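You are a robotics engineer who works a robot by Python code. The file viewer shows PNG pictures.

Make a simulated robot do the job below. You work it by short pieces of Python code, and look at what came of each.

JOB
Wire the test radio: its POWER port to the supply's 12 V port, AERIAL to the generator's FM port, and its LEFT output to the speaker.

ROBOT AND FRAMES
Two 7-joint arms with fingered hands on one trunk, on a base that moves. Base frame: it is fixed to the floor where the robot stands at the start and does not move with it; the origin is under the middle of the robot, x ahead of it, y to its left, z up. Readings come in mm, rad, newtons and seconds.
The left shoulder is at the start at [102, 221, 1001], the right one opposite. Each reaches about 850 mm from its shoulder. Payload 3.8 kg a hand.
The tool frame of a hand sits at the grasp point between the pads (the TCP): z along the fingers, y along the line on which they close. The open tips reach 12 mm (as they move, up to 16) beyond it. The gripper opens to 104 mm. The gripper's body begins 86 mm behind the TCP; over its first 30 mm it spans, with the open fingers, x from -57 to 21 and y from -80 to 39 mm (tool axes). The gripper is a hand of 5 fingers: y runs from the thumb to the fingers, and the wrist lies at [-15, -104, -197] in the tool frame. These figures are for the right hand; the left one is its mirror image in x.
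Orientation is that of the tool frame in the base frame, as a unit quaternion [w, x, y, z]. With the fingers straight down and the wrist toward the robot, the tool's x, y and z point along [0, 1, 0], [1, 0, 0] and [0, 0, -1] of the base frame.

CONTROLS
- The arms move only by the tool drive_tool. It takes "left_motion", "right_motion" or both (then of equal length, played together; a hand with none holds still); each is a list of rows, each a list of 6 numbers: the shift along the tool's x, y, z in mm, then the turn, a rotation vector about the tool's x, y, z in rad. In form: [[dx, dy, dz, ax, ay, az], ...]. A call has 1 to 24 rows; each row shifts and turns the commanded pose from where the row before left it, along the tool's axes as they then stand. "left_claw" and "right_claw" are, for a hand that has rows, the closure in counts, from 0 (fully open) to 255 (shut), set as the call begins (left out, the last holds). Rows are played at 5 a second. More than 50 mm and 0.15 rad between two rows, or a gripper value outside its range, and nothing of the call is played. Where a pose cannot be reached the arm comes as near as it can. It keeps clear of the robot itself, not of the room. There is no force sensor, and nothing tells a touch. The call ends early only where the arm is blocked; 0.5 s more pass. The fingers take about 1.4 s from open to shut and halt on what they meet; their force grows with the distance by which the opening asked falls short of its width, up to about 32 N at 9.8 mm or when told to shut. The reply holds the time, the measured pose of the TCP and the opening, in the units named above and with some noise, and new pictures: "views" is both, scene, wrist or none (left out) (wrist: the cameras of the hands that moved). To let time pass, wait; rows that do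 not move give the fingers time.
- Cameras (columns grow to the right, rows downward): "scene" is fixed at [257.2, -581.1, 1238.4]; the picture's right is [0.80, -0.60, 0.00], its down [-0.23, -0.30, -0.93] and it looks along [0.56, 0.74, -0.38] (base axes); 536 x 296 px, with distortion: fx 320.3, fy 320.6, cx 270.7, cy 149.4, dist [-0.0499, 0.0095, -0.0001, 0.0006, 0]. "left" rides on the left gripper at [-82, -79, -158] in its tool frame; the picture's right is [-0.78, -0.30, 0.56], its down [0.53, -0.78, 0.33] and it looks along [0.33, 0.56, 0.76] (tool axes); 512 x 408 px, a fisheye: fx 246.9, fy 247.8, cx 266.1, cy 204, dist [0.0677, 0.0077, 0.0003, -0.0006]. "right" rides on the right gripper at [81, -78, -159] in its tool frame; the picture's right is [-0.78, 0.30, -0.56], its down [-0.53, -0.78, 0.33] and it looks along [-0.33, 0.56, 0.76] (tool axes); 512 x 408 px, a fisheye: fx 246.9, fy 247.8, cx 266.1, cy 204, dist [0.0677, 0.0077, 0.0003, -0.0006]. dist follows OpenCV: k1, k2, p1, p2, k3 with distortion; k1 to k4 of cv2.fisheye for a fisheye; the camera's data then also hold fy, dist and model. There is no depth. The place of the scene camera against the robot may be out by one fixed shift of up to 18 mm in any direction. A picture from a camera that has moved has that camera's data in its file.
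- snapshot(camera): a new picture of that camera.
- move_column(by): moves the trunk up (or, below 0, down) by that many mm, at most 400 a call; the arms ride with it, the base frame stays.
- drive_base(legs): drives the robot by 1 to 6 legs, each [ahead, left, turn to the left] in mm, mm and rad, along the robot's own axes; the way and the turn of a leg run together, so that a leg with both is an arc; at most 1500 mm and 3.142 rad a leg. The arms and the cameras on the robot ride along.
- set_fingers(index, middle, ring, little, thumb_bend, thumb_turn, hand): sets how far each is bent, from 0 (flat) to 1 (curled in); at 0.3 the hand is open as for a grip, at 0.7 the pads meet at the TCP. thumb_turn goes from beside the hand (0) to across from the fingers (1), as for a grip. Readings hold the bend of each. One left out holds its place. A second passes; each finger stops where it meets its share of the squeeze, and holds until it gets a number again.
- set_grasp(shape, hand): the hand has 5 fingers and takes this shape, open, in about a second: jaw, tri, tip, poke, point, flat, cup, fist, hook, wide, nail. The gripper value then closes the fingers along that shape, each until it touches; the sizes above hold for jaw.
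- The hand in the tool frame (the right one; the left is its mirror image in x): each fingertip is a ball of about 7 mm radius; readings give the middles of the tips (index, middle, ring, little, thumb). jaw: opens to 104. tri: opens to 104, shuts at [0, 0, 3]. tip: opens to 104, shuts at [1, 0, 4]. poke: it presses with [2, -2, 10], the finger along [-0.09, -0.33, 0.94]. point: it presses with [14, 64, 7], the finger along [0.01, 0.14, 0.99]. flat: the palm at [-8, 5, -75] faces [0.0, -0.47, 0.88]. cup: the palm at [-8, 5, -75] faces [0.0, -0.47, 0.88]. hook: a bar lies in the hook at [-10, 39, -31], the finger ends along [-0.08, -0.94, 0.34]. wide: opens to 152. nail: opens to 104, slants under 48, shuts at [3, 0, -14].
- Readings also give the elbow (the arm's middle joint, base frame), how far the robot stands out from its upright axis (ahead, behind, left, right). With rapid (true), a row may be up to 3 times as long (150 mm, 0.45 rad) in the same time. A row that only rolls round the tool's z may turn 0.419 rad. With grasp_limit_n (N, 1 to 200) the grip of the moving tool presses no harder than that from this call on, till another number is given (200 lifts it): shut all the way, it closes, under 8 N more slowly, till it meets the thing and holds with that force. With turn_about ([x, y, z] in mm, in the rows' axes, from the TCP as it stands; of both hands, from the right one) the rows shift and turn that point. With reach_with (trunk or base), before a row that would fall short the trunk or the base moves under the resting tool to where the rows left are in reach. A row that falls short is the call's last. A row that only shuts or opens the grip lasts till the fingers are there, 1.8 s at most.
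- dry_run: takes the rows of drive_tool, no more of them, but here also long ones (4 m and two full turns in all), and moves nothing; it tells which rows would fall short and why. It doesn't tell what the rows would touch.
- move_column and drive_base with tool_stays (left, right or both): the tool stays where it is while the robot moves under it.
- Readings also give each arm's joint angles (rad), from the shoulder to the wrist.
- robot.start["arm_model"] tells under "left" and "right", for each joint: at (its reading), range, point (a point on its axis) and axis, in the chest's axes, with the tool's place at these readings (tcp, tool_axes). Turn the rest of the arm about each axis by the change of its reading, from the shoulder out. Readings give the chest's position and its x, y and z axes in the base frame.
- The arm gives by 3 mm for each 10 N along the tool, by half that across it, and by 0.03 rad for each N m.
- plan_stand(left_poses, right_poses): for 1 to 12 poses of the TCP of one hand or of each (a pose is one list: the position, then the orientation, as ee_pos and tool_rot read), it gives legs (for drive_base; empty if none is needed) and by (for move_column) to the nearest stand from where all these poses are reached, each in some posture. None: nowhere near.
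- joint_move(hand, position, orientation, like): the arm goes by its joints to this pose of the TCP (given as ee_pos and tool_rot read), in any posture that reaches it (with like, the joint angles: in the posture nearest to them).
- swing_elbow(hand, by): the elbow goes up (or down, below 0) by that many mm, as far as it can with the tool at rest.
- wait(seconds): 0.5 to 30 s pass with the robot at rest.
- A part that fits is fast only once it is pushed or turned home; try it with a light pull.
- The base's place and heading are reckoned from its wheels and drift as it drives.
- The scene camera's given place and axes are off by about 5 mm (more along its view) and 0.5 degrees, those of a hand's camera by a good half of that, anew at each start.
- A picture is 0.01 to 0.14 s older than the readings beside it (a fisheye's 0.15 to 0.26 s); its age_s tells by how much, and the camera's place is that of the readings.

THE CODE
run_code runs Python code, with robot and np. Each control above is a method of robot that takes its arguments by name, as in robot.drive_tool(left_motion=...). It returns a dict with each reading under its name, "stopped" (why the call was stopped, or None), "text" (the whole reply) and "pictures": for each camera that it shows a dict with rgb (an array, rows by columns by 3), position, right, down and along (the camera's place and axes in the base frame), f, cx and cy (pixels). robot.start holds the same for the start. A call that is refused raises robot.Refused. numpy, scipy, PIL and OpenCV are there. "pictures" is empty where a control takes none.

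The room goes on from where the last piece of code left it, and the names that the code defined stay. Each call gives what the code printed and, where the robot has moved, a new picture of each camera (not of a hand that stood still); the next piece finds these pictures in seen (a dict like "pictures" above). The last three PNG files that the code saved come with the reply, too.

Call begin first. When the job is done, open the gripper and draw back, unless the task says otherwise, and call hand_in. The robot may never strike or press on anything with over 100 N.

Request:
begin()

```text
The code runs in /workdir/runs/start0.
clock: 0.0
left_ee_pos: [495.4, 331.2, 1107.6]
left_tool_rot: [0.0, 0.707, 0.707, 0.001]
left_opening: 103.7
left_shape: jaw
left_bend: [0.3, 0.3, 0.3, 0.3, 0.3, 0.97]
left_fingertips: [[-5.9, 58.4, 1.9], [11.7, 59.1, 4.4], [28.7, 60.7, 0.1], [43.2, 56.7, -19.1], [0.3, -59.1, 1.7]]
left_joint angles: [1.962, 1.079, -0.637, 1.773, 1.372, -2.011, 0.524]
left_elbow: [256.8, 470.3, 1034.1]
right_ee_pos: [487.5, -96.9, 1060.8]
right_tool_rot: [-0.001, 0.708, 0.707, 0.0]
right_opening: 103.7
right_shape: jaw
right_bend: [0.3, 0.3, 0.3, 0.3, 0.3, 0.97]
right_fingertips: [[6.3, 57.3, 2.9], [-11.3, 58.5, 3.9], [-27.7, 58.5, -0.3], [-43.1, 57.5, -19.3], [0.2, -58.6, 2.5]]
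right_joint angles: [2.086, 0.634, -0.946, 1.957, -1.81, 2.007, -1.988]
right_elbow: [342.1, -374.8, 1061.6]
trunk travel left (down, up): [-100.0, 356.0]
robot x, y, heading: [0.6, 0.5, -0.003]
stands out: [572.0, 316.0, 547.0, 449.0]
chest position: [64.2, -0.2, 1014.3]
chest axes: [[0.9459, 0.0, -0.3246], [0.0, 1.0, -0.0001], [0.3246, 0.0001, 0.9459]]
at 0 s; pictures: scene, right, left
```

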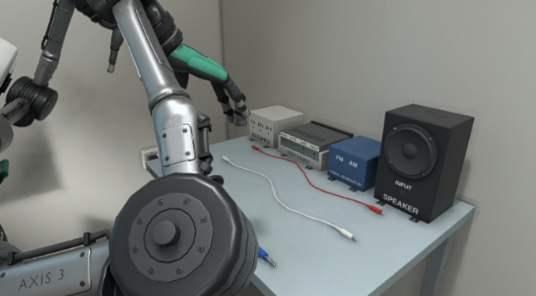

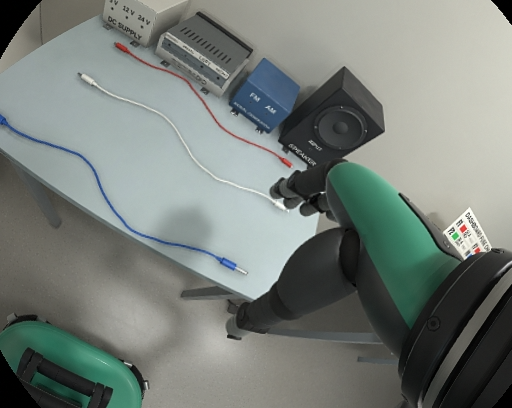

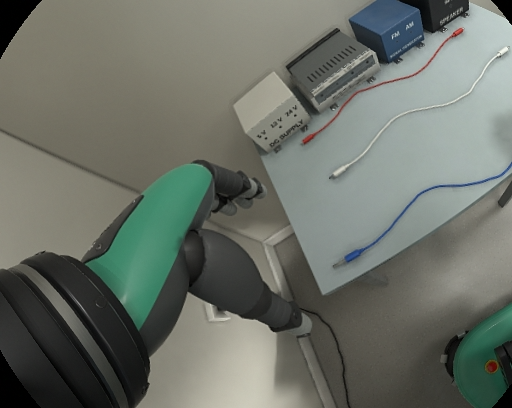

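```python
import os, cv2
from PIL import Image
print(robot.start.keys())
for k,v in robot.start['pictures'].items():
    print(k, {a:(b if a!='rgb' else b.shape) for a,b in v.items()})
print(robot.start['arm_model'])
print(os.getcwd(), os.listdir('.'))
for k,v in robot.start['pictures'].items():
    Image.fromarray(cv2.resize(v['rgb'],None,fx=3,fy=3,interpolation=cv2.INTER_CUBIC)).save(f's_{k}.png')
```

```text
dict_keys(['stopped', 'text', 'clock', 'left_ee_pos', 'left_tool_rot', 'left_opening', 'left_shape', 'left_bend', 'left_fingertips', 'left_joint angles', 'left_elbow', 'right_ee_pos', 'right_tool_rot', 'right_opening', 'right_shape', 'right_bend', 'right_fingertips', 'right_joint angles', 'right_elbow', 'trunk travel left (down, up)', 'robot x, y, heading', 'stands out', 'chest position', 'chest axes', 'pictures', 'arm_model'])
scene {'position': array([ 257.2, -581.1, 1238.4]), 'right': array([ 0.7982, -0.6024,  0.    ]), 'down': array([-0.2281, -0.3022, -0.9256]), 'along': array([ 0.5576,  0.7388, -0.3786]), 'f': 320.3, 'cx': 270.7, 'cy': 149.4, 'fy': 320.6, 'dist': array([-0.0499,  0.0095, -0.0001,  0.0006,  0.    ]), 'model': 'radial', 'age_s': 0.125, 'rgb': (296, 536, 3)}
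right {'position': array([ 411.7,  -16.2, 1221.4]), 'right': array([ 0.2968, -0.775 ,  0.558 ]), 'down': array([-0.7765, -0.536 , -0.3314]), 'along': array([ 0.5558, -0.3349, -0.7609]), 'f': 246.9, 'cx': 266.1, 'cy': 204.0, 'fy': 247.8, 'dist': array([ 0.0677,  0.0077,  0.0003, -0.0006]), 'model': 'fisheye', 'age_s': 0.171, 'rgb': (408, 512, 3)}
left {'position': array([ 418.1,  249. , 1266.7]), 'right': array([-0.2969, -0.7758, -0.5567]), 'down': array([-0.7767,  0.5354, -0.332 ]), 'along': array([ 0.5556,  0.3338, -0.7616]), 'f': 246.9, 'cx': 266.1, 'cy': 204.0, 'fy': 247.8, 'dist': array([ 0.0677,  0.0077,  0.0003, -0.0006]), 'model': 'fisheye', 'age_s': 0.182, 'rgb': (408, 512, 3)}
{'left': {'at': [1.96123, 1.07931, -0.63635, 1.77325, 1.37165, -2.0101, 0.52273], 'range': [[-1.15192, 2.96706], [-0.40143, 2.56563], [-2.56563, 2.56563], [0.03491, 2.51327], [-2.86234, 2.86234], [-2.00713, 2.00713], [-3.00197, 3.00197]], 'point': [[39.6, 152.0, 0.2], [39.6, 221.0, 0.2], [77.8, 298.3, 15.9], [172.3, 470.2, 80.6], [195.1, 446.6, 184.6], [214.4, 345.8, 382.6], [260.0, 345.8, 351.8]], 'axis': [[0.0, -1.0, -0.0001], [-0.3809, -0.0001, 0.9246], [-0.4363, -0.8816, -0.1798], [0.882, -0.3795, -0.2795], [-0.0868, 0.452, -0.8878], [-0.2796, -0.8664, -0.4138], [-0.8285, -0.0001, 0.56]], 'slides': [False, False, False, False, False, False, False], 'tcp': [377.3, 330.8, 229.9], 'tool_axes': [[0.0, 1.0, 0.0002], [0.9458, -0.0001, 0.3247], [0.3247, 0.0002, -0.9458]]}, 'right': {'at': [2.08637, 0.63338, -0.94649, 1.95599, -1.81043, 2.00643, -1.9888], 'range': [[-1.15192, 2.96706], [-0.40143, 2.56563], [-2.56563, 2.56563], [0.03491, 2.51327], [-2.86234, 2.86234], [-2.00713, 2.00713], [-3.00197, 3.00197]], 'point': [[39.6, -152.1, 0.2], [39.6, -221.2, 0.2], [101.0, -273.0, 35.0], [248.1, -374.7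, 138.3], [253.7, -296.7, 214.3], [221.7, -111.9, 335.1], [267.3, -111.9, 304.2]], 'axis': [[0.0, -1.0, -0.0001], [0.4934, 0.0001, -0.8698], [0.7011, -0.5919, 0.3977], [-0.7012, -0.4712, 0.535], [-0.1436, 0.8285, 0.5413], [-0.512, 0.4059, -0.757], [0.8284, 0.0002, -0.5601]], 'slides': [False, False, False, False, False, False, False], 'tcp': [384.5, -96.9, 182.4], 'tool_axes': [[-0.0002, 1.0, 0.0002], [0.9459, 0.0001, 0.3245], [0.3245, 0.0002, -0.9459]]}}
/workdir/runs/start0 ['now.json', '.link', '.new', '.mark', '.shown', 'printed.txt', 'pics']
at 0 s; pictures: s_scene.png, s_right.png, s_left.png
```

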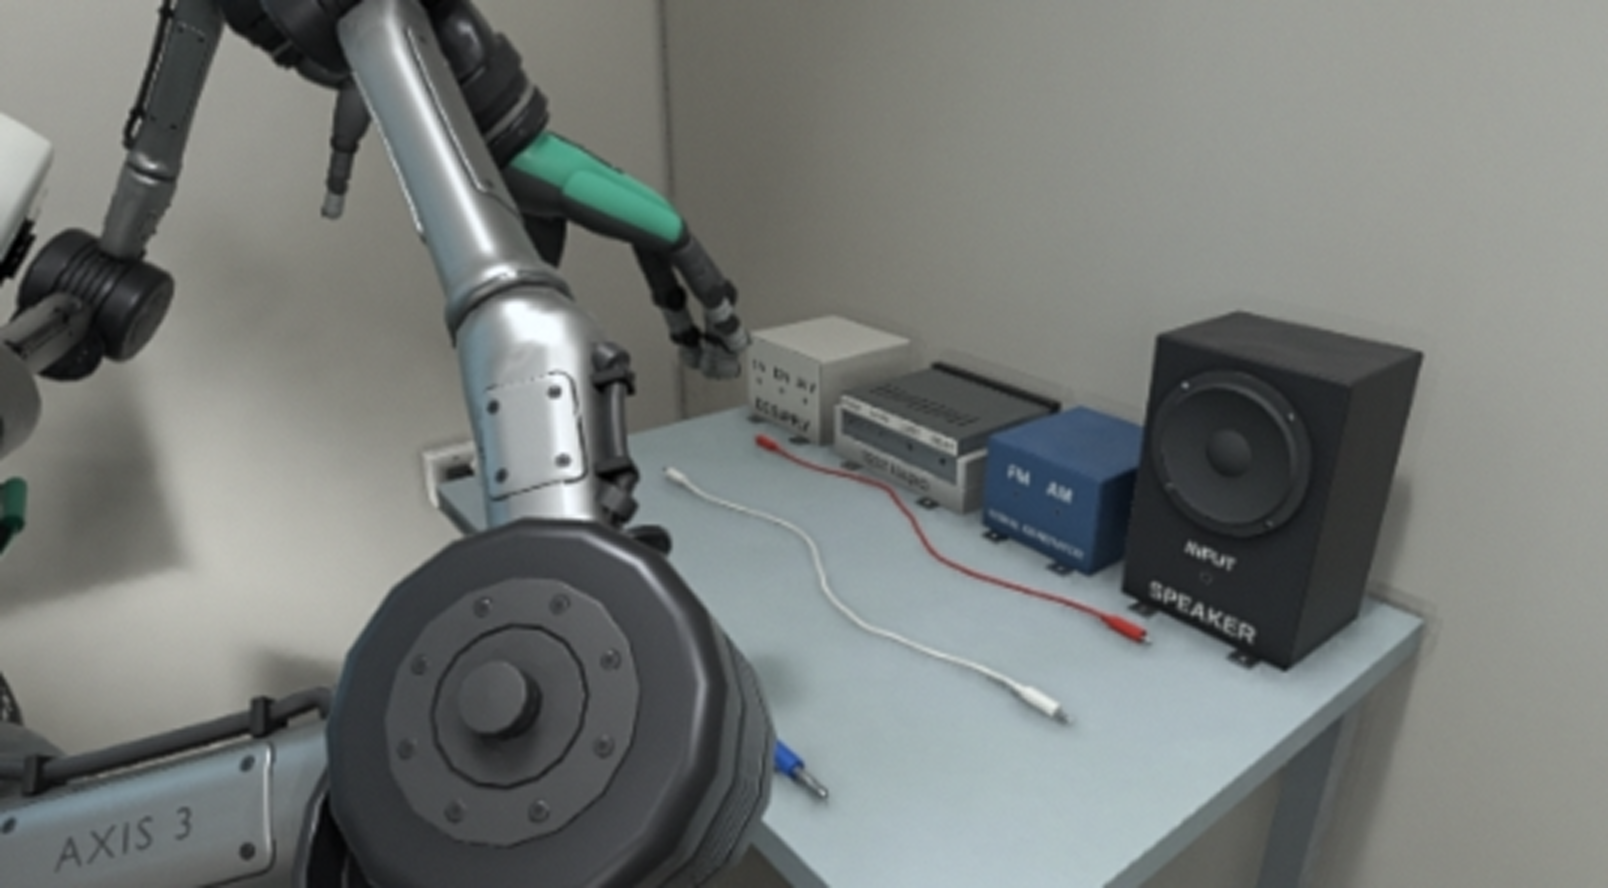

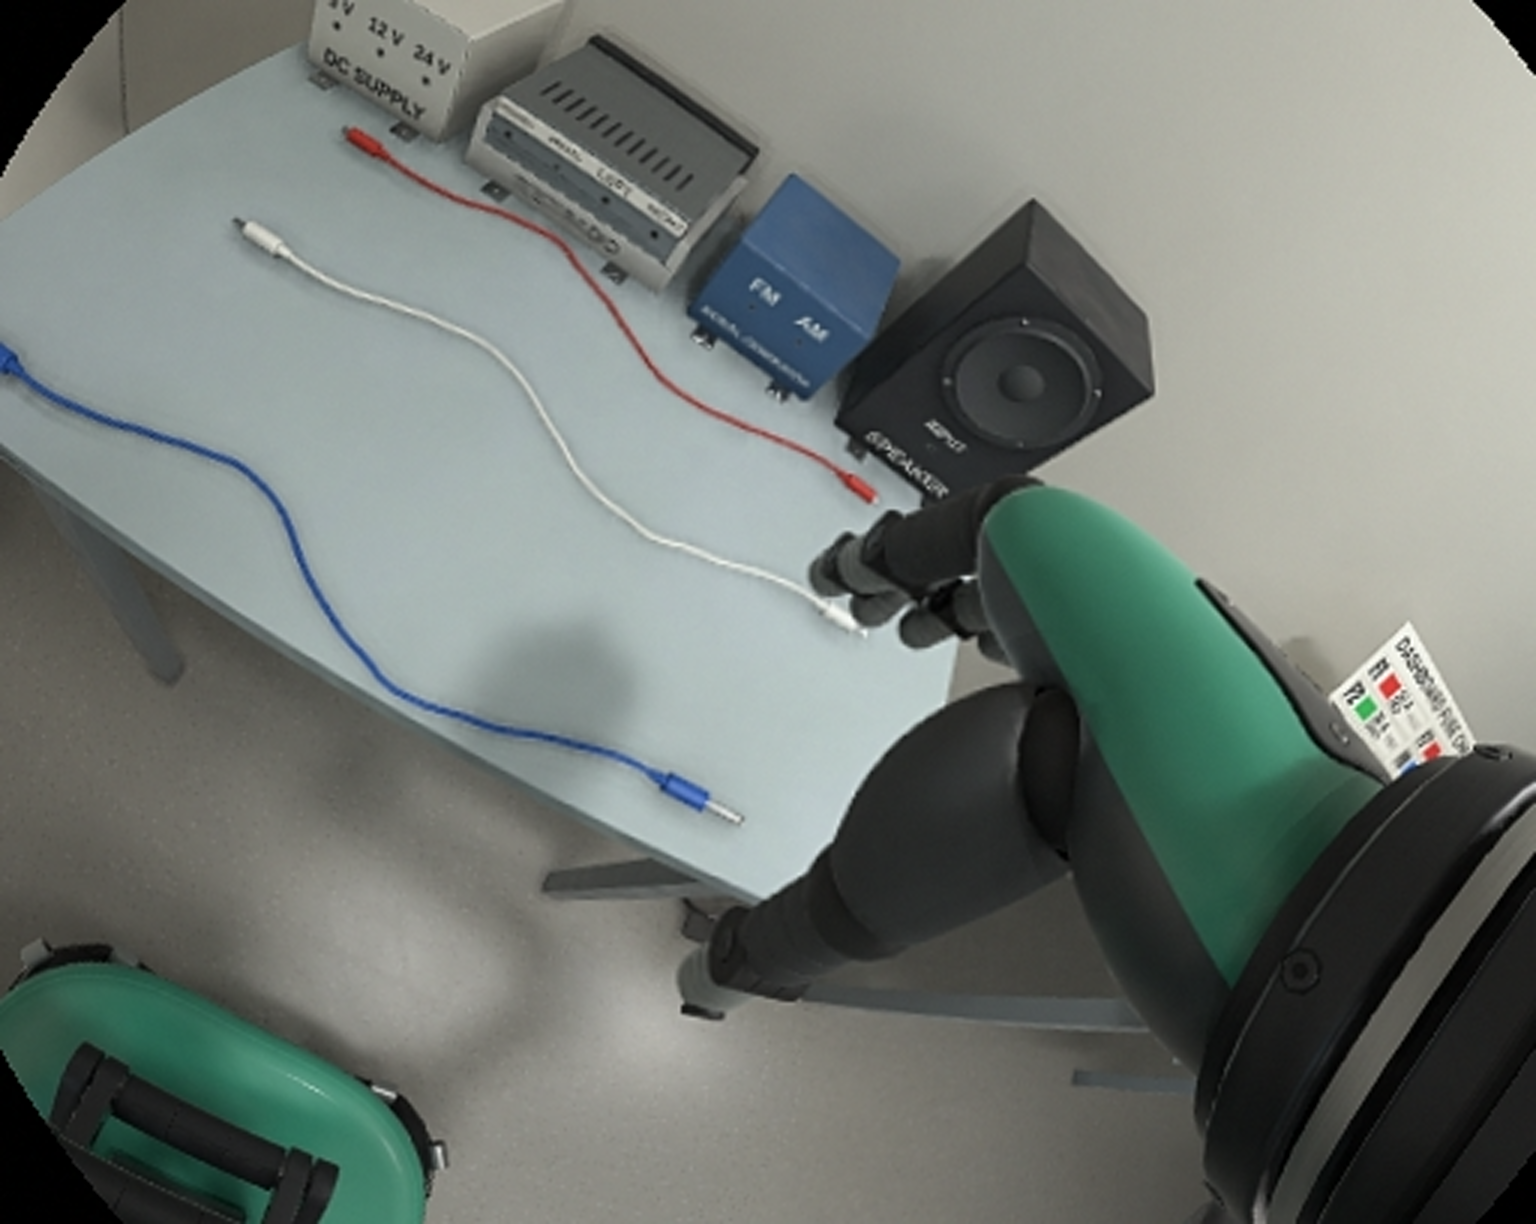

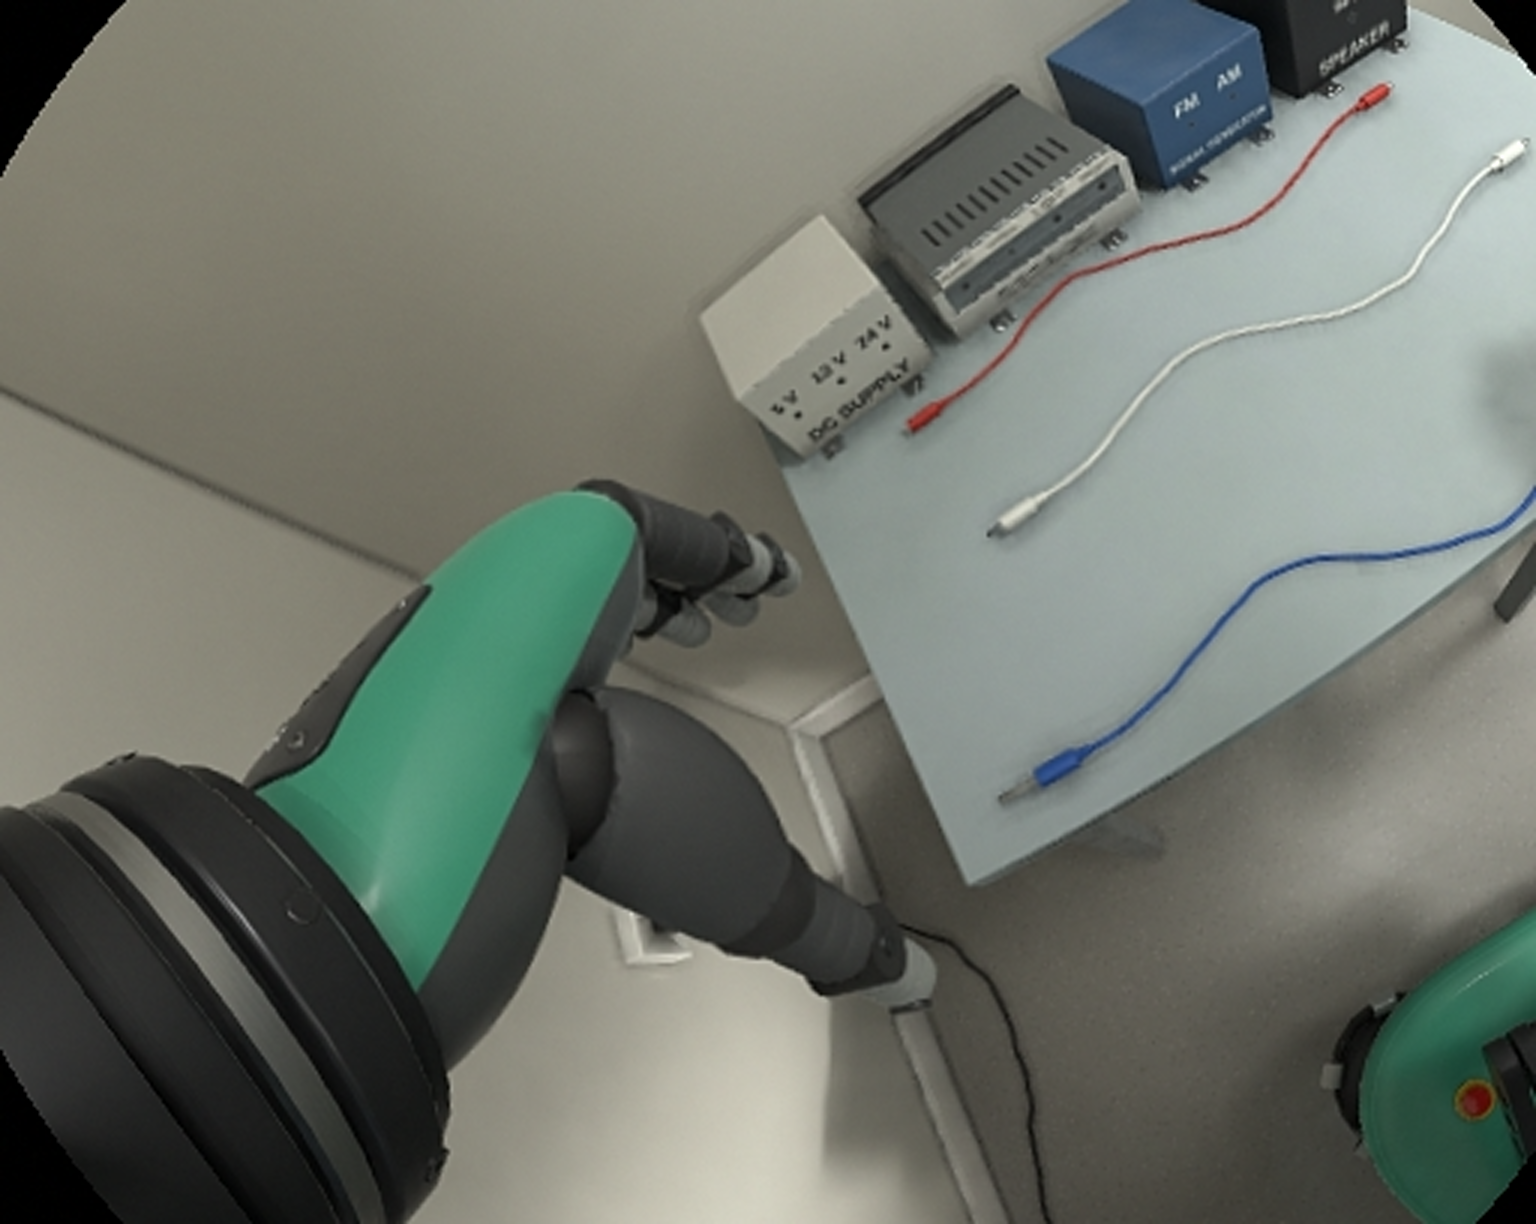

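```python
from scipy.spatial.transform import Rotation as Rot
from scipy.optimize import least_squares
np.set_printoptions(precision=2, suppress=True, linewidth=160)
def camR(c):
    R=np.array([c['right'],c['down'],c['along']]).T
    u,s,vt=np.linalg.svd(R); return u@vt
def K(c): return np.array([[c['f'],0,c['cx']],[0,c['fy'],c['cy']],[0,0,1.]])
def ray(c,uv):
    p=np.array(uv,float).reshape(1,1,2)
    if c['model']=='fisheye':
        xd=(p[0,0,0]-c['cx'])/c['f']; yd=(p[0,0,1]-c['cy'])/c['fy']
        td=np.hypot(xd,yd); k=c['dist']; t=td
        for i in range(20):
            f=t*(1+k[0]*t**2+k[1]*t**4+k[2]*t**6+k[3]*t**8)-td
            t-=f/(1+3*k[0]*t**2+5*k[1]*t**4+7*k[2]*t**6+9*k[3]*t**8)
        d=np.array([np.sin(t)*xd/max(td,1e-9),np.sin(t)*yd/max(td,1e-9),np.cos(t)])
    else:
        q=cv2.undistortPoints(p,K(c),np.array(c['dist']))[0,0]; d=np.array([q[0],q[1],1]); d/=np.linalg.norm(d)
    return np.array(c['position'],float), camR(c)@d
def proj(c,P):
    P=np.array(P,float); sh=P.shape; P=P.reshape(-1,3)
    q=(P-c['position'])@camR(c)
    k=c['dist']
    if c['model']=='fisheye':
        r=np.hypot(q[:,0],q[:,1]); t=np.arctan2(r,q[:,2])
        td=t*(1+k[0]*t**2+k[1]*t**4+k[2]*t**6+k[3]*t**8)
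        uv=np.stack([c['cx']+c['f']*td*q[:,0]/np.maximum(r,1e-9),c['cy']+c['fy']*td*q[:,1]/np.maximum(r,1e-9)],1)
    else:
        x=q[:,0]/q[:,2];y=q[:,1]/q[:,2];r2=x*x+y*y
        g=1+k[0]*r2+k[1]*r2**2+k[4]*r2**3
        xd=x*g+2*k[2]*x*y+k[3]*(r2+2*x*x); yd=y*g+k[2]*(r2+2*y*y)+2*k[3]*x*y
        uv=np.stack([c['cx']+c['f']*xd,c['cy']+c['fy']*yd],1)
    return uv.reshape(sh[:-1]+(2,))
def tri(obs):
    A=np.zeros((3,3));b=np.zeros(3);rs=[]
    for c,uv in obs:
        o,d=ray(c,uv); M=np.eye(3)-np.outer(d,d);A+=M;b+=M@o;rs.append((o,M))
    P=np.linalg.solve(A,b)
    return P,[round(float(np.linalg.norm(M@(P-o))),1) for o,M in rs]
def onplane(c,uv,val,ax=2):
    o,d=ray(c,uv); return o+d*(val-o[ax])/d[ax]
S0=robot.start['pictures']
def u3(x,y): return ((x+.5)/3-.5,(y+.5)/3-.5)
pts={'5V':dict(right=(337,26),left=(798,414),scene=(760,381)),
'12V':dict(right=(380,52),left=(841,381),scene=(782,391)),
'24V':dict(right=(426,81),left=(886,346),scene=(806,402)),
'POWER':dict(right=(508,136),left=(966,286)),
'AERIAL':dict(right=(556,167),left=(1011,252)),
'LEFT':dict(right=(604,200),left=(1057,218),scene=(909,446)),
'RIGHT':dict(right=(654,235),left=(1102,186),scene=(942,461)),
'FM':dict(right=(752,307),left=(1191,124),scene=(1016,497)),
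'AM':dict(right=(799,342),left=(1233,96),scene=(1056,516)),
'INPUT':dict(right=(932,447),left=(1352,17),scene=(1206,577)),
'redL':dict(right=(364,141),left=(925,417),scene=(767,443)),
'redR':dict(right=(861,488),left=(1374,97),scene=(1126,628)),
'whL':dict(right=(262,238),left=(1018,516),scene=(678,477)),
'whR':dict(right=(843,618),left=(1509,154),scene=(1038,700)),
'blR':dict(right=(686,792),scene=(786,760)),
}
for n,o in pts.items():
    ob=[(S0[k],u3(*v)) for k,v in o.items()]
    print(n,*tri(ob), tri(ob[:2])[0])
```

```text
5V [884.27 361.39 862.04] [4.5, 2.6, 5.1] [892.67 366.02 851.94]
12V [885.69 316.49 861.21] [3.7, 2.8, 4.8] [892.56 319.65 852.52]
24V [887.34 270.06 860.33] [3.3, 2.6, 4.4] [893.53 272.21 852.48]
POWER [895.08 190.16 851.6 ] [0.0, 0.0] [895.08 190.16 851.6 ]
AERIAL [895.47 144.02 852.86] [0.3, 0.3] [895.47 144.02 852.86]
LEFT [891.57  97.48 859.9 ] [2.3, 2.6, 4.4] [894.    97.46 855.1 ]
RIGHT [894.13  50.73 858.45] [1.8, 2.8, 4.1] [896.77  50.34 853.72]
FM [898.75 -44.94 855.05] [0.2, 2.0, 2.0] [898.71 -45.   853.79]
AM [900.25 -92.13 854.19] [1.1, 2.2, 1.1] [899.73 -91.97 853.91]
INPUT [ 905.65 -238.98  854.42] [1.0, 3.8, 2.8] [ 903.39 -237.71  854.42]
redL [836.93 278.87 818.97] [2.3, 2.6, 3.7] [840.68 280.66 812.54]
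redR [ 854.39 -207.32  811.18] [1.7, 3.7, 2.3] [ 857.06 -209.65  806.98]
whL [709.24 260.43 817.09] [2.9, 2.6, 2.7] [713.69 262.53 808.49]
whR [ 727.07 -227.36  812.64] [3.7, 3.2, 0.9] [ 734.7  -235.54  802.33]
blR [ 549.46 -167.61  811.74] [2.5, 2.5] [ 549.46 -167.61  811.74]
at 0 s; pictures: none, as the robot has not moved
```

```python
ST={'r':robot.start}
def q2R(q): return Rot.from_quat([q[1],q[2],q[3],q[0]]).as_matrix()
def R2q(R):
    q=Rot.from_matrix(R).as_quat(); return [float(q[3]),float(q[0]),float(q[1]),float(q[2])]
def upd(r):
    d=dict(ST['r']); d.update(r); ST['r']=d
    if r.get('stopped'): print('STOPPED:',r['stopped'])
    return r
def pose(h):
    r=ST['r']; return np.array(r[h+'_ee_pos'],float), q2R(r[h+'_tool_rot'])
def RV(v): return Rot.from_rotvec(v).as_matrix()
def Rz(a): return RV([0,0,np.radians(a)])
def Ry(a): return RV([0,np.radians(a),0])
def Rx(a): return RV([np.radians(a),0,0])
RD=np.array([[0,1,0],[1,0,0],[0,0,-1.]]).T
AM=robot.start['arm_model']
def fk(h,q,chest=None):
    m=AM[h]; R=np.eye(3); t=np.zeros(3); pts=[]
    for i in range(7):
        p=np.array(m['point'][i]); a=np.array(m['axis'][i]); a=a/np.linalg.norm(a)
        pts.append(R@p+t)
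        Ri=RV(a*(q[i]-m['at'][i])); t=R@(p-Ri@p)+t; R=R@Ri
    P=R@np.array(m['tcp'])+t; Rt=R@np.array(m['tool_axes']).T
    if chest is None: chest=(np.array(ST['r']['chest position']),np.array(ST['r']['chest axes']).T)
    cp,cR=chest
    return cp+cR@P, cR@Rt, np.array([cp+cR@p for p in pts])
def ik(h,P,R,q0=None,chest=None,w=0.5):
    rg=np.array(AM[h]['range'])
    if q0 is None: q0=np.array(ST['r'][h+'_joint angles'])
    q0=np.clip(q0,rg[:,0]+1e-3,rg[:,1]-1e-3)
    def f(q):
        p,r,_=fk(h,q,chest); return np.r_[p-P,300*Rot.from_matrix(R.T@r).as_rotvec(),w*(q-q0)]
    s=least_squares(f,q0,bounds=(rg[:,0],rg[:,1]))
    return s.x,np.linalg.norm(s.fun[:6])
def rows_to(p0,R0,p1,R1,step=40,rstep=0.12,n=None):
    rv=Rot.from_matrix(R0.T@R1).as_rotvec()
    if n is None: n=int(max(1,np.ceil(np.linalg.norm(p1-p0)/step),np.ceil(np.linalg.norm(rv)/rstep)))
    rows=[]
    for i in range(n):
        Ri=R0@RV(rv*i/n)
        rows.append([float(x) for x in np.r_[Ri.T@(p1-p0)/n, rv/n]])
    return rows
def show(h):
    r=ST['r']; p,R=pose(h)
    print(h,'pos',p,'x',R[:,0],'y',R[:,1],'z',R[:,2],'open',r[h+'_opening'],'\n   q',r[h+'_joint angles'],'elbow',r[h+'_elbow'],'t',r['clock'])
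def goto(h,p1=None,R1=None,step=40,rstep=0.12,claw=None,verbose=True,**kw):
    p0,R0=pose(h)
    p1=p0 if p1 is None else np.array(p1,float); R1=R0 if R1 is None else R1
    rows=rows_to(p0,R0,p1,R1,step,rstep)
    for i in range(0,len(rows),24):
        a={h+'_motion':rows[i:i+24]}
        if claw is not None: a[h+'_claw']=int(claw)
        r=upd(robot.drive_tool(**a,**kw))
        if r['stopped']: break
    p,R=pose(h)
    if verbose: print(h,'err',p-p1,'rot',np.degrees(Rot.from_matrix(R@R1.T).as_rotvec()))
    return r
def dry(h,wps,**kw):
    p0,R0=pose(h); rows=[]
    for p1,R1 in wps:
        p1=np.array(p1,float); rows+=rows_to(p0,R0,p1,R1,n=1); p0,R0=p1,R1
    r=robot.dry_run(**{h+'_motion':rows},**kw); print(r['text']); return r
def snap(cam):
    r=robot.snapshot(camera=cam); upd(r); return r['pictures'][cam]
def save(c,name,k=3,box=None,marks=None):
    im=c['rgb']; x0=y0=0
    if box is not None:
        x0,y0,x1,y1=[int(v) for v in box]; x0=max(x0,0);y0=max(y0,0); im=im[y0:y1,x0:x1]
    im=cv2.resize(im,None,fx=k,fy=k,interpolation=cv2.INTER_CUBIC)
    if marks is not None:
        for P in marks:
            u,v=proj(c,P); cv2.drawMarker(im,(int(round((u-x0+.5)*k-.5)),int(round((v-y0+.5)*k-.5))),(0,255,0),cv2.MARKER_CROSS,8,1)
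    Image.fromarray(im).save(name+'.png')
CAMT={}
for h in ['left','right']:
    p,R=pose(h); c=S0[h]; CAMT[h]=(R.T@(c['position']-p),R.T@camR(c))
    P,Rr,pp=fk(h,ST['r'][h+'_joint angles']); print(h,P-p,Rot.from_matrix(Rr@R.T).as_rotvec(),pp[3],CAMT[h])
# table corners
for n,(k,uv) in {'FL':('left',(972,884)),'left edge':('left',(790,485)),'FRish':('right',(770,898)),'BR':('scene',(1423,620)),'FLs':('scene',(438,485)),'blL':('left',(1058,768)),'blLtip':('left',(1000,800))}.items():
    print(n,onplane(S0[k],u3(*uv),803))
for n,o in {'spk TL':dict(right=(1033,200),scene=(1240,311)),'spk FTR':dict(right=(1153,392),scene=(1352,385)),'gen TBL':dict(right=(792,175),left=(1047,58),scene=(1080,407))}.items():
    print(n,tri([(S0[k],u3(*v)) for k,v in o.items()]))
```

```text
left [ 0.18 -0.68  1.68] [-0.  0.  0.] [ 253.41  469.95 1034.67] (array([ -81.97,  -77.07, -159.33]), array([[-0.78,  0.53,  0.33],
       [-0.3 , -0.78,  0.55],
       [ 0.56,  0.33,  0.76]]))
right [-0.63 -0.37  1.14] [-0. -0.  0.] [ 343.69 -375.05 1064.53] (array([  80.82,  -76.14, -160.38]), array([[-0.77, -0.54, -0.34],
       [ 0.3 , -0.78,  0.56],
       [-0.56,  0.33,  0.76]]))
FL [501.65 406.73 803.  ]
left edge [879.98 415.81 803.  ]
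FRish [ 518.43 -252.28  803.  ]
BR [1080.36 -346.75  803.  ]
FLs [504.55 434.94 803.  ]
blL [542.25 323.7  803.  ]
blLtip [542.42 366.87 803.  ]
spk TL (array([1027.25, -164.14, 1034.88]), [5.1, 5.1])
spk FTR (array([ 917.65, -312.91, 1033.13]), [2.0, 2.0])
gen TBL (array([1034.03,   -3.88,  899.66]), [2.9, 3.2, 6.1])
at 0 s; pictures: none, as the robot has not moved
```

```python
dry('right',[([640,-250,900],RD)])
dry('left',[([640,350,900],RD)])
goto('right',[600,-200,1000],RD)
goto('right',[660,-270,890],RD)
goto('left',[600,331,1000],RD)
goto('left',[660,340,890],RD)
show('right');show('left')
cr=snap('right');cl=snap('left')
save(cr,'a');save(cl,'b')
```

```text
every row is in reach
right fingertips at the last pose, as now bent (base frame): [[698.0, -244.0, 898.0], [699.0, -261.0, 897.0], [699.0, -278.0, 901.0], [697.0, -293.0, 920.0], [581.0, -250.0, 899.0]]
every row is in reach
left fingertips at the last pose, as now bent (base frame): [[698.0, 343.0, 898.0], [699.0, 360.0, 897.0], [700.0, 377.0, 901.0], [697.0, 392.0, 920.0], [581.0, 349.0, 899.0]]
right err [0.9 1.4 0.6] rot [ 0.    0.16 -0.08]
right err [-0.5 -1.3  1.5] rot [-0.24 -0.08  0.16]
left err [ 1.1 -0.2  2.2] rot [0.08 0.08 0.  ]
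left err [ 1.3  0.7 -2. ] rot [0.08 0.08 0.  ]
right pos [ 659.6 -271.4  891.4] x [-0.    1.   -0.01] y [1. 0. 0.] z [ 0.   -0.01 -1.  ] open 103.7 
   q [1.871, 1.004, -1.281, 1.651, -1.955, 1.312, -2.499] elbow [280.8, -453.9, 1004.3] t 5.9
left pos [661.3 340.7 888. ] x [0. 1. 0.] y [ 1.  0. -0.] z [-0.  0. -1.] open 103.7 
   q [1.634, 1.051, -0.963, 1.567, 1.157, -1.351, 0.428] elbow [270.0, 461.5, 971.5] t 5.9
at 6 s; pictures: scene, right, left, a.png, b.png
```

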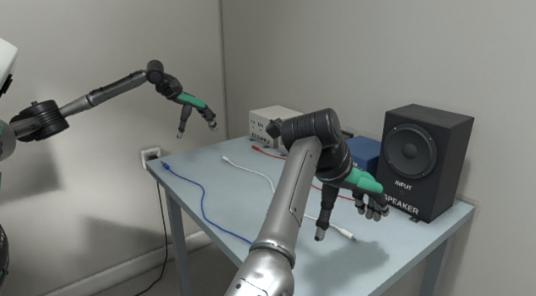

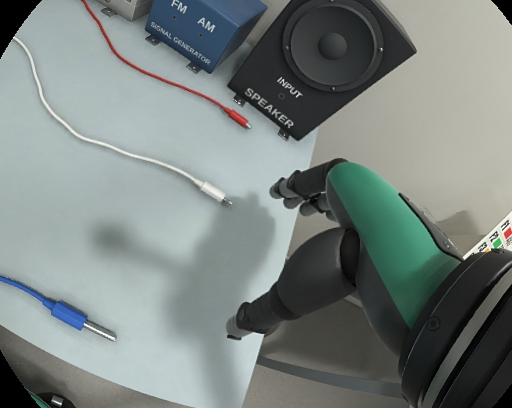

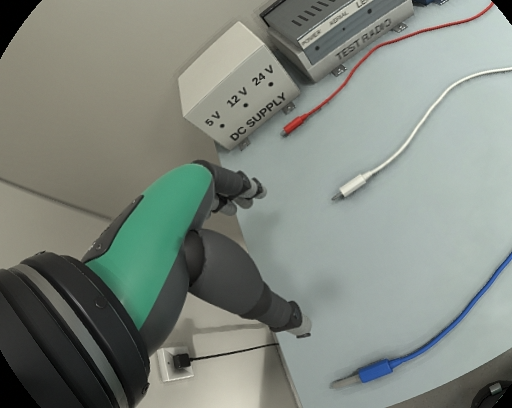

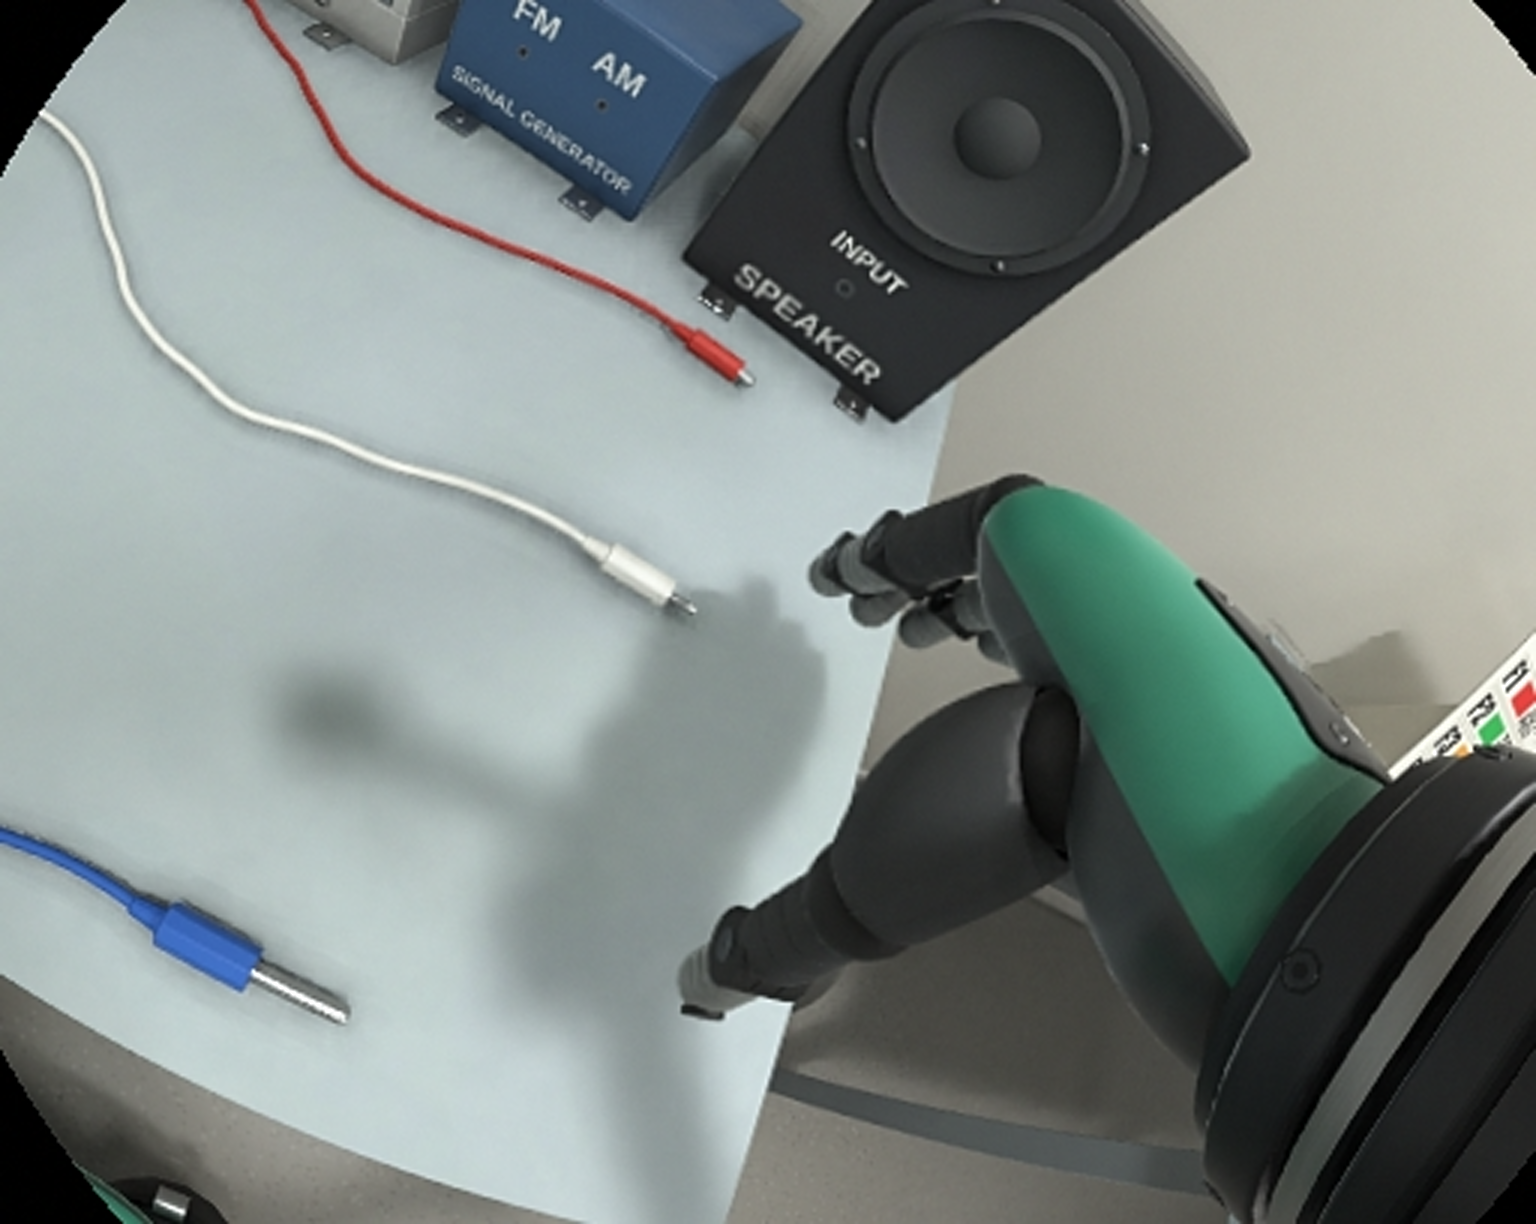

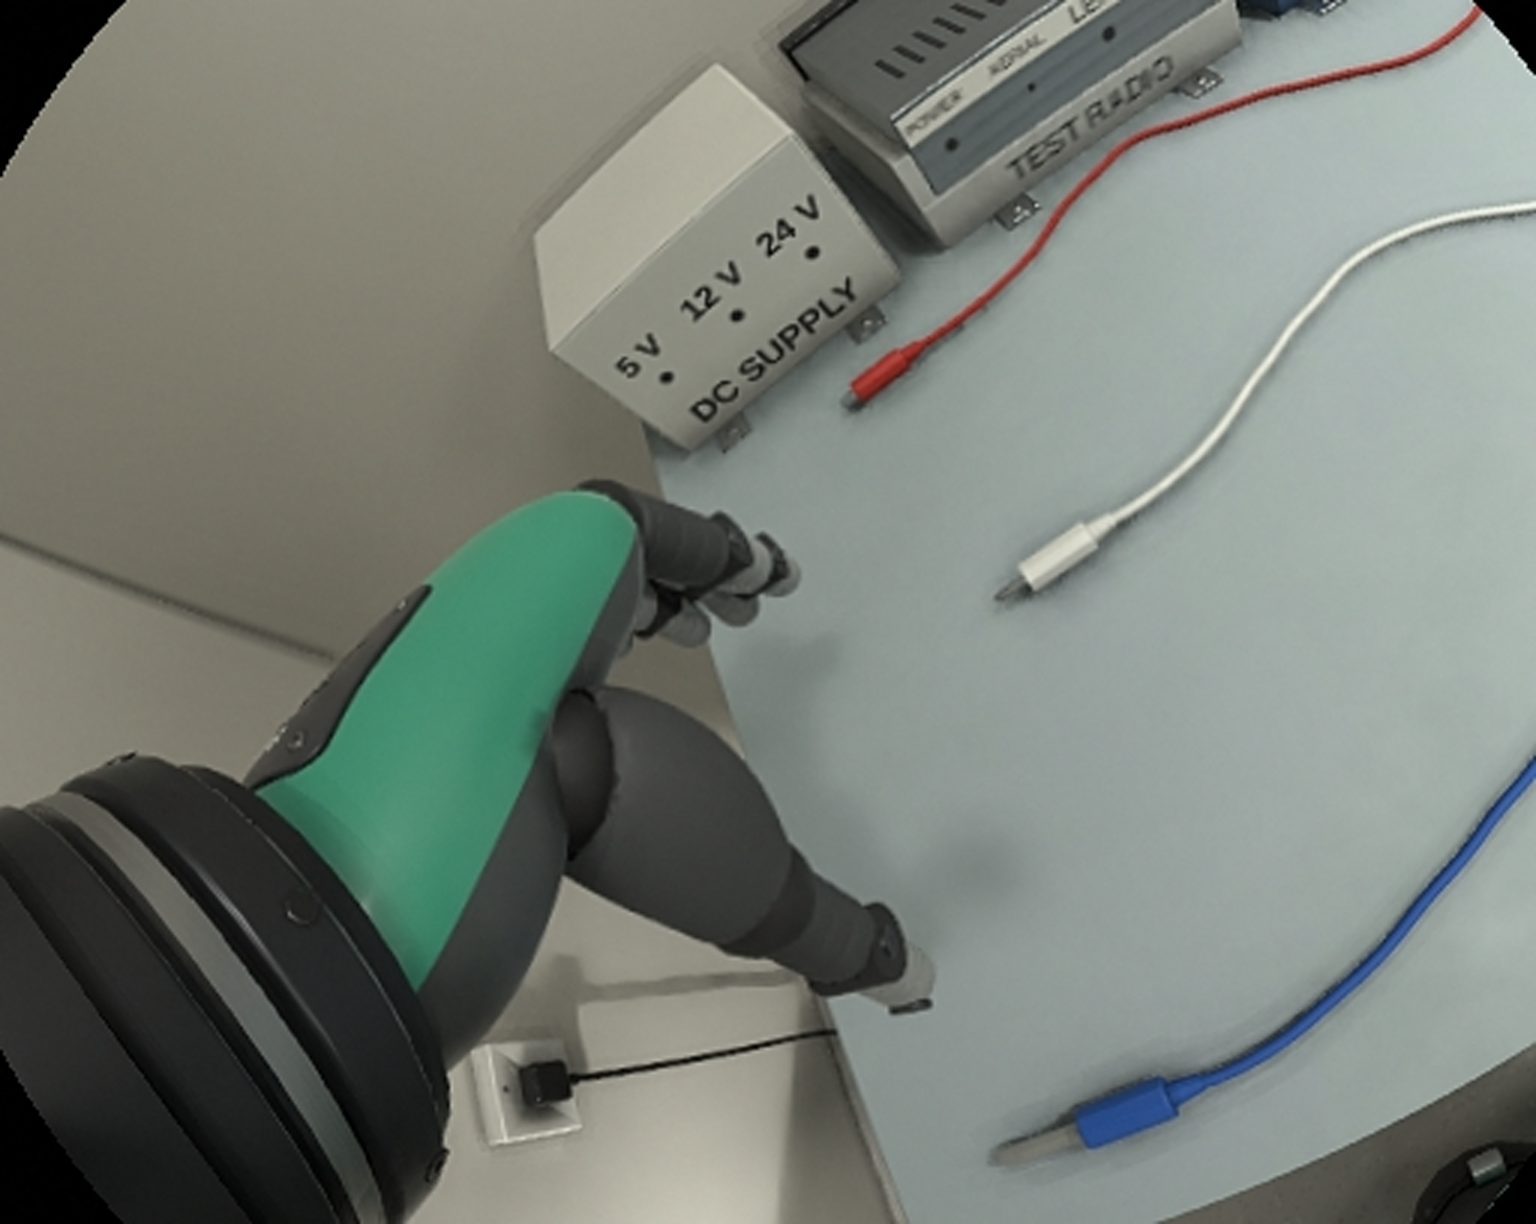

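```python
A1=dict(right=cr,left=cl)
Z=[[0,0,0,0,0,0]]
def claw(h,v,n=1,**kw):
    r=upd(robot.drive_tool(**{h+'_motion':Z*n,h+'_claw':int(v)},**kw)); return r
def fing(h):
    r=ST['r']; print(r[h+'_shape'],'open',r[h+'_opening'],'bend',r[h+'_bend'],'tips',r[h+'_fingertips'])
ims=[]
for sh in ['tip','tri','nail']:
    upd(robot.set_grasp(shape=sh,hand='right')); fing('right')
    for v in [170,200,222,255]:
        claw('right',v,3); print(v,end=' '); fing('right')
        if v==222:
            c=snap('right'); s=snap('scene')
            ims.append(np.hstack([cv2.resize(c['rgb'][130:330,200:400],None,fx=2.5,fy=2.5,interpolation=cv2.INTER_CUBIC),cv2.resize(s['rgb'][140:265,290:415],None,fx=4,fy=4,interpolation=cv2.INTER_CUBIC)]))
Image.fromarray(np.vstack(ims)).save('a.png')
```

```text
tip open 103.3 bend [0.31, 0.92, 0.93, 0.93, 0.3, 0.97] tips [[1.5, 57.4, 2.9], [-8.5, -3.2, -45.0], [-24.9, -8.2, -51.1], [-36.8, -9.3, -57.1], [0.2, -58.6, 2.5]]
170 tip open 33.2 bend [0.56, 0.93, 0.95, 0.96, 0.57, 1.0] tips [[-0.1, 24.4, 4.2], [-9.1, -4.2, -46.1], [-25.4, -7.1, -55.4], [-35.9, -7.9, -61.8], [-0.3, -25.0, 3.4]]
200 tip open 20.6 bend [0.61, 0.93, 0.95, 0.96, 0.62, 1.0] tips [[0.1, 17.8, 3.3], [-9.1, -4.2, -46.1], [-25.3, -7.1, -55.8], [-37.1, -8.2, -62.0], [0.0, -19.0, 3.4]]
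222 tip open 10.5 bend [0.65, 0.93, 0.95, 0.96, 0.66, 1.0] tips [[0.9, 13.0, 3.6], [-9.5, -3.2, -46.6], [-25.4, -7.1, -54.9], [-35.7, -7.5, -62.1], [-0.2, -14.2, 3.1]]
255 tip open 0.1 bend [0.77, 0.96, 0.98, 0.99, 0.72, 1.0] tips [[5.2, -14.6, -5.0], [-8.7, -1.4, -51.7], [-25.1, -7.6, -59.5], [-35.4, -6.9, -65.5], [-5.6, 9.4, -3.2]]
tri open 93.9 bend [0.34, 0.35, 0.97, 0.98, 0.35, 1.0] tips [[7.1, 53.0, 3.9], [-8.8, 52.4, 3.7], [-24.3, -8.2, -58.1], [-35.7, -7.7, -65.1], [-0.7, -53.0, 3.1]]
170 tri open 34.0 bend [0.57, 0.57, 0.95, 0.96, 0.57, 1.0] tips [[7.9, 23.7, 4.6], [-9.2, 24.7, 3.6], [-24.5, -6.3, -55.0], [-36.4, -7.9, -62.2], [-0.6, -25.0, 2.8]]
200 tri open 24.9 bend [0.61, 0.62, 0.95, 0.96, 0.6, 1.0] tips [[8.5, 19.1, 3.1], [-9.0, 18.7, 4.2], [-24.5, -6.3, -55.0], [-36.9, -8.1, -61.0], [-0.4, -19.1, 2.1]]
222 tri open 12.2 bend [0.65, 0.65, 0.95, 0.96, 0.65, 1.0] tips [[8.3, 13.6, 4.8], [-9.3, 14.4, 4.1], [-24.5, -6.3, -55.0], [-36.9, -8.3, -62.1], [-0.3, -13.4, 2.7]]
255 tri open 0.0 bend [0.71, 0.72, 0.98, 1.0, 0.72, 1.0] tips [[8.6, 2.5, 2.4], [-8.9, 1.0, 2.3], [-25.3, -6.9, -60.3], [-35.8, -8.3, -66.2], [0.2, 1.5, 0.3]]
nail open 97.5 bend [0.32, 0.92, 0.96, 0.98, 0.32, 0.99] tips [[1.1, 56.2, 2.8], [-8.9, -6.5, -44.4], [-25.2, -7.3, -56.0], [-36.4, -7.5, -64.4], [-0.4, -53.4, 3.6]]
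170 nail open 33.8 bend [0.68, 0.93, 0.95, 0.96, 0.48, 1.0] tips [[2.2, 23.9, -13.6], [-8.5, -4.0, -47.0], [-25.2, -6.8, -55.0], [-36.8, -7.7, -62.7], [1.1, -25.1, -15.5]]
200 nail open 22.5 bend [0.72, 0.93, 0.95, 0.96, 0.5, 1.0] tips [[3.5, 17.4, -14.3], [-8.5, -4.0, -47.0], [-25.2, -6.8, -55.0], [-36.8, -7.7, -62.7], [1.8, -19.3, -15.1]]
222 nail open 12.3 bend [0.73, 0.93, 0.95, 0.96, 0.5, 1.0] tips [[2.6, 13.3, -14.0], [-8.5, -4.0, -47.0], [-25.2, -6.8, -55.0], [-37.0, -7.8, -62.7], [3.4, -14.2, -15.2]]
255 nail open 0.1 bend [0.77, 0.96, 0.98, 0.99, 0.52, 1.0] tips [[4.2, 3.1, -14.0], [-7.9, -4.4, -51.2], [-24.5, -7.3, -59.6], [-36.0, -6.9, -65.4], [2.4, -6.1, -14.8]]
at 28 s; pictures: scene, right, a.png
```

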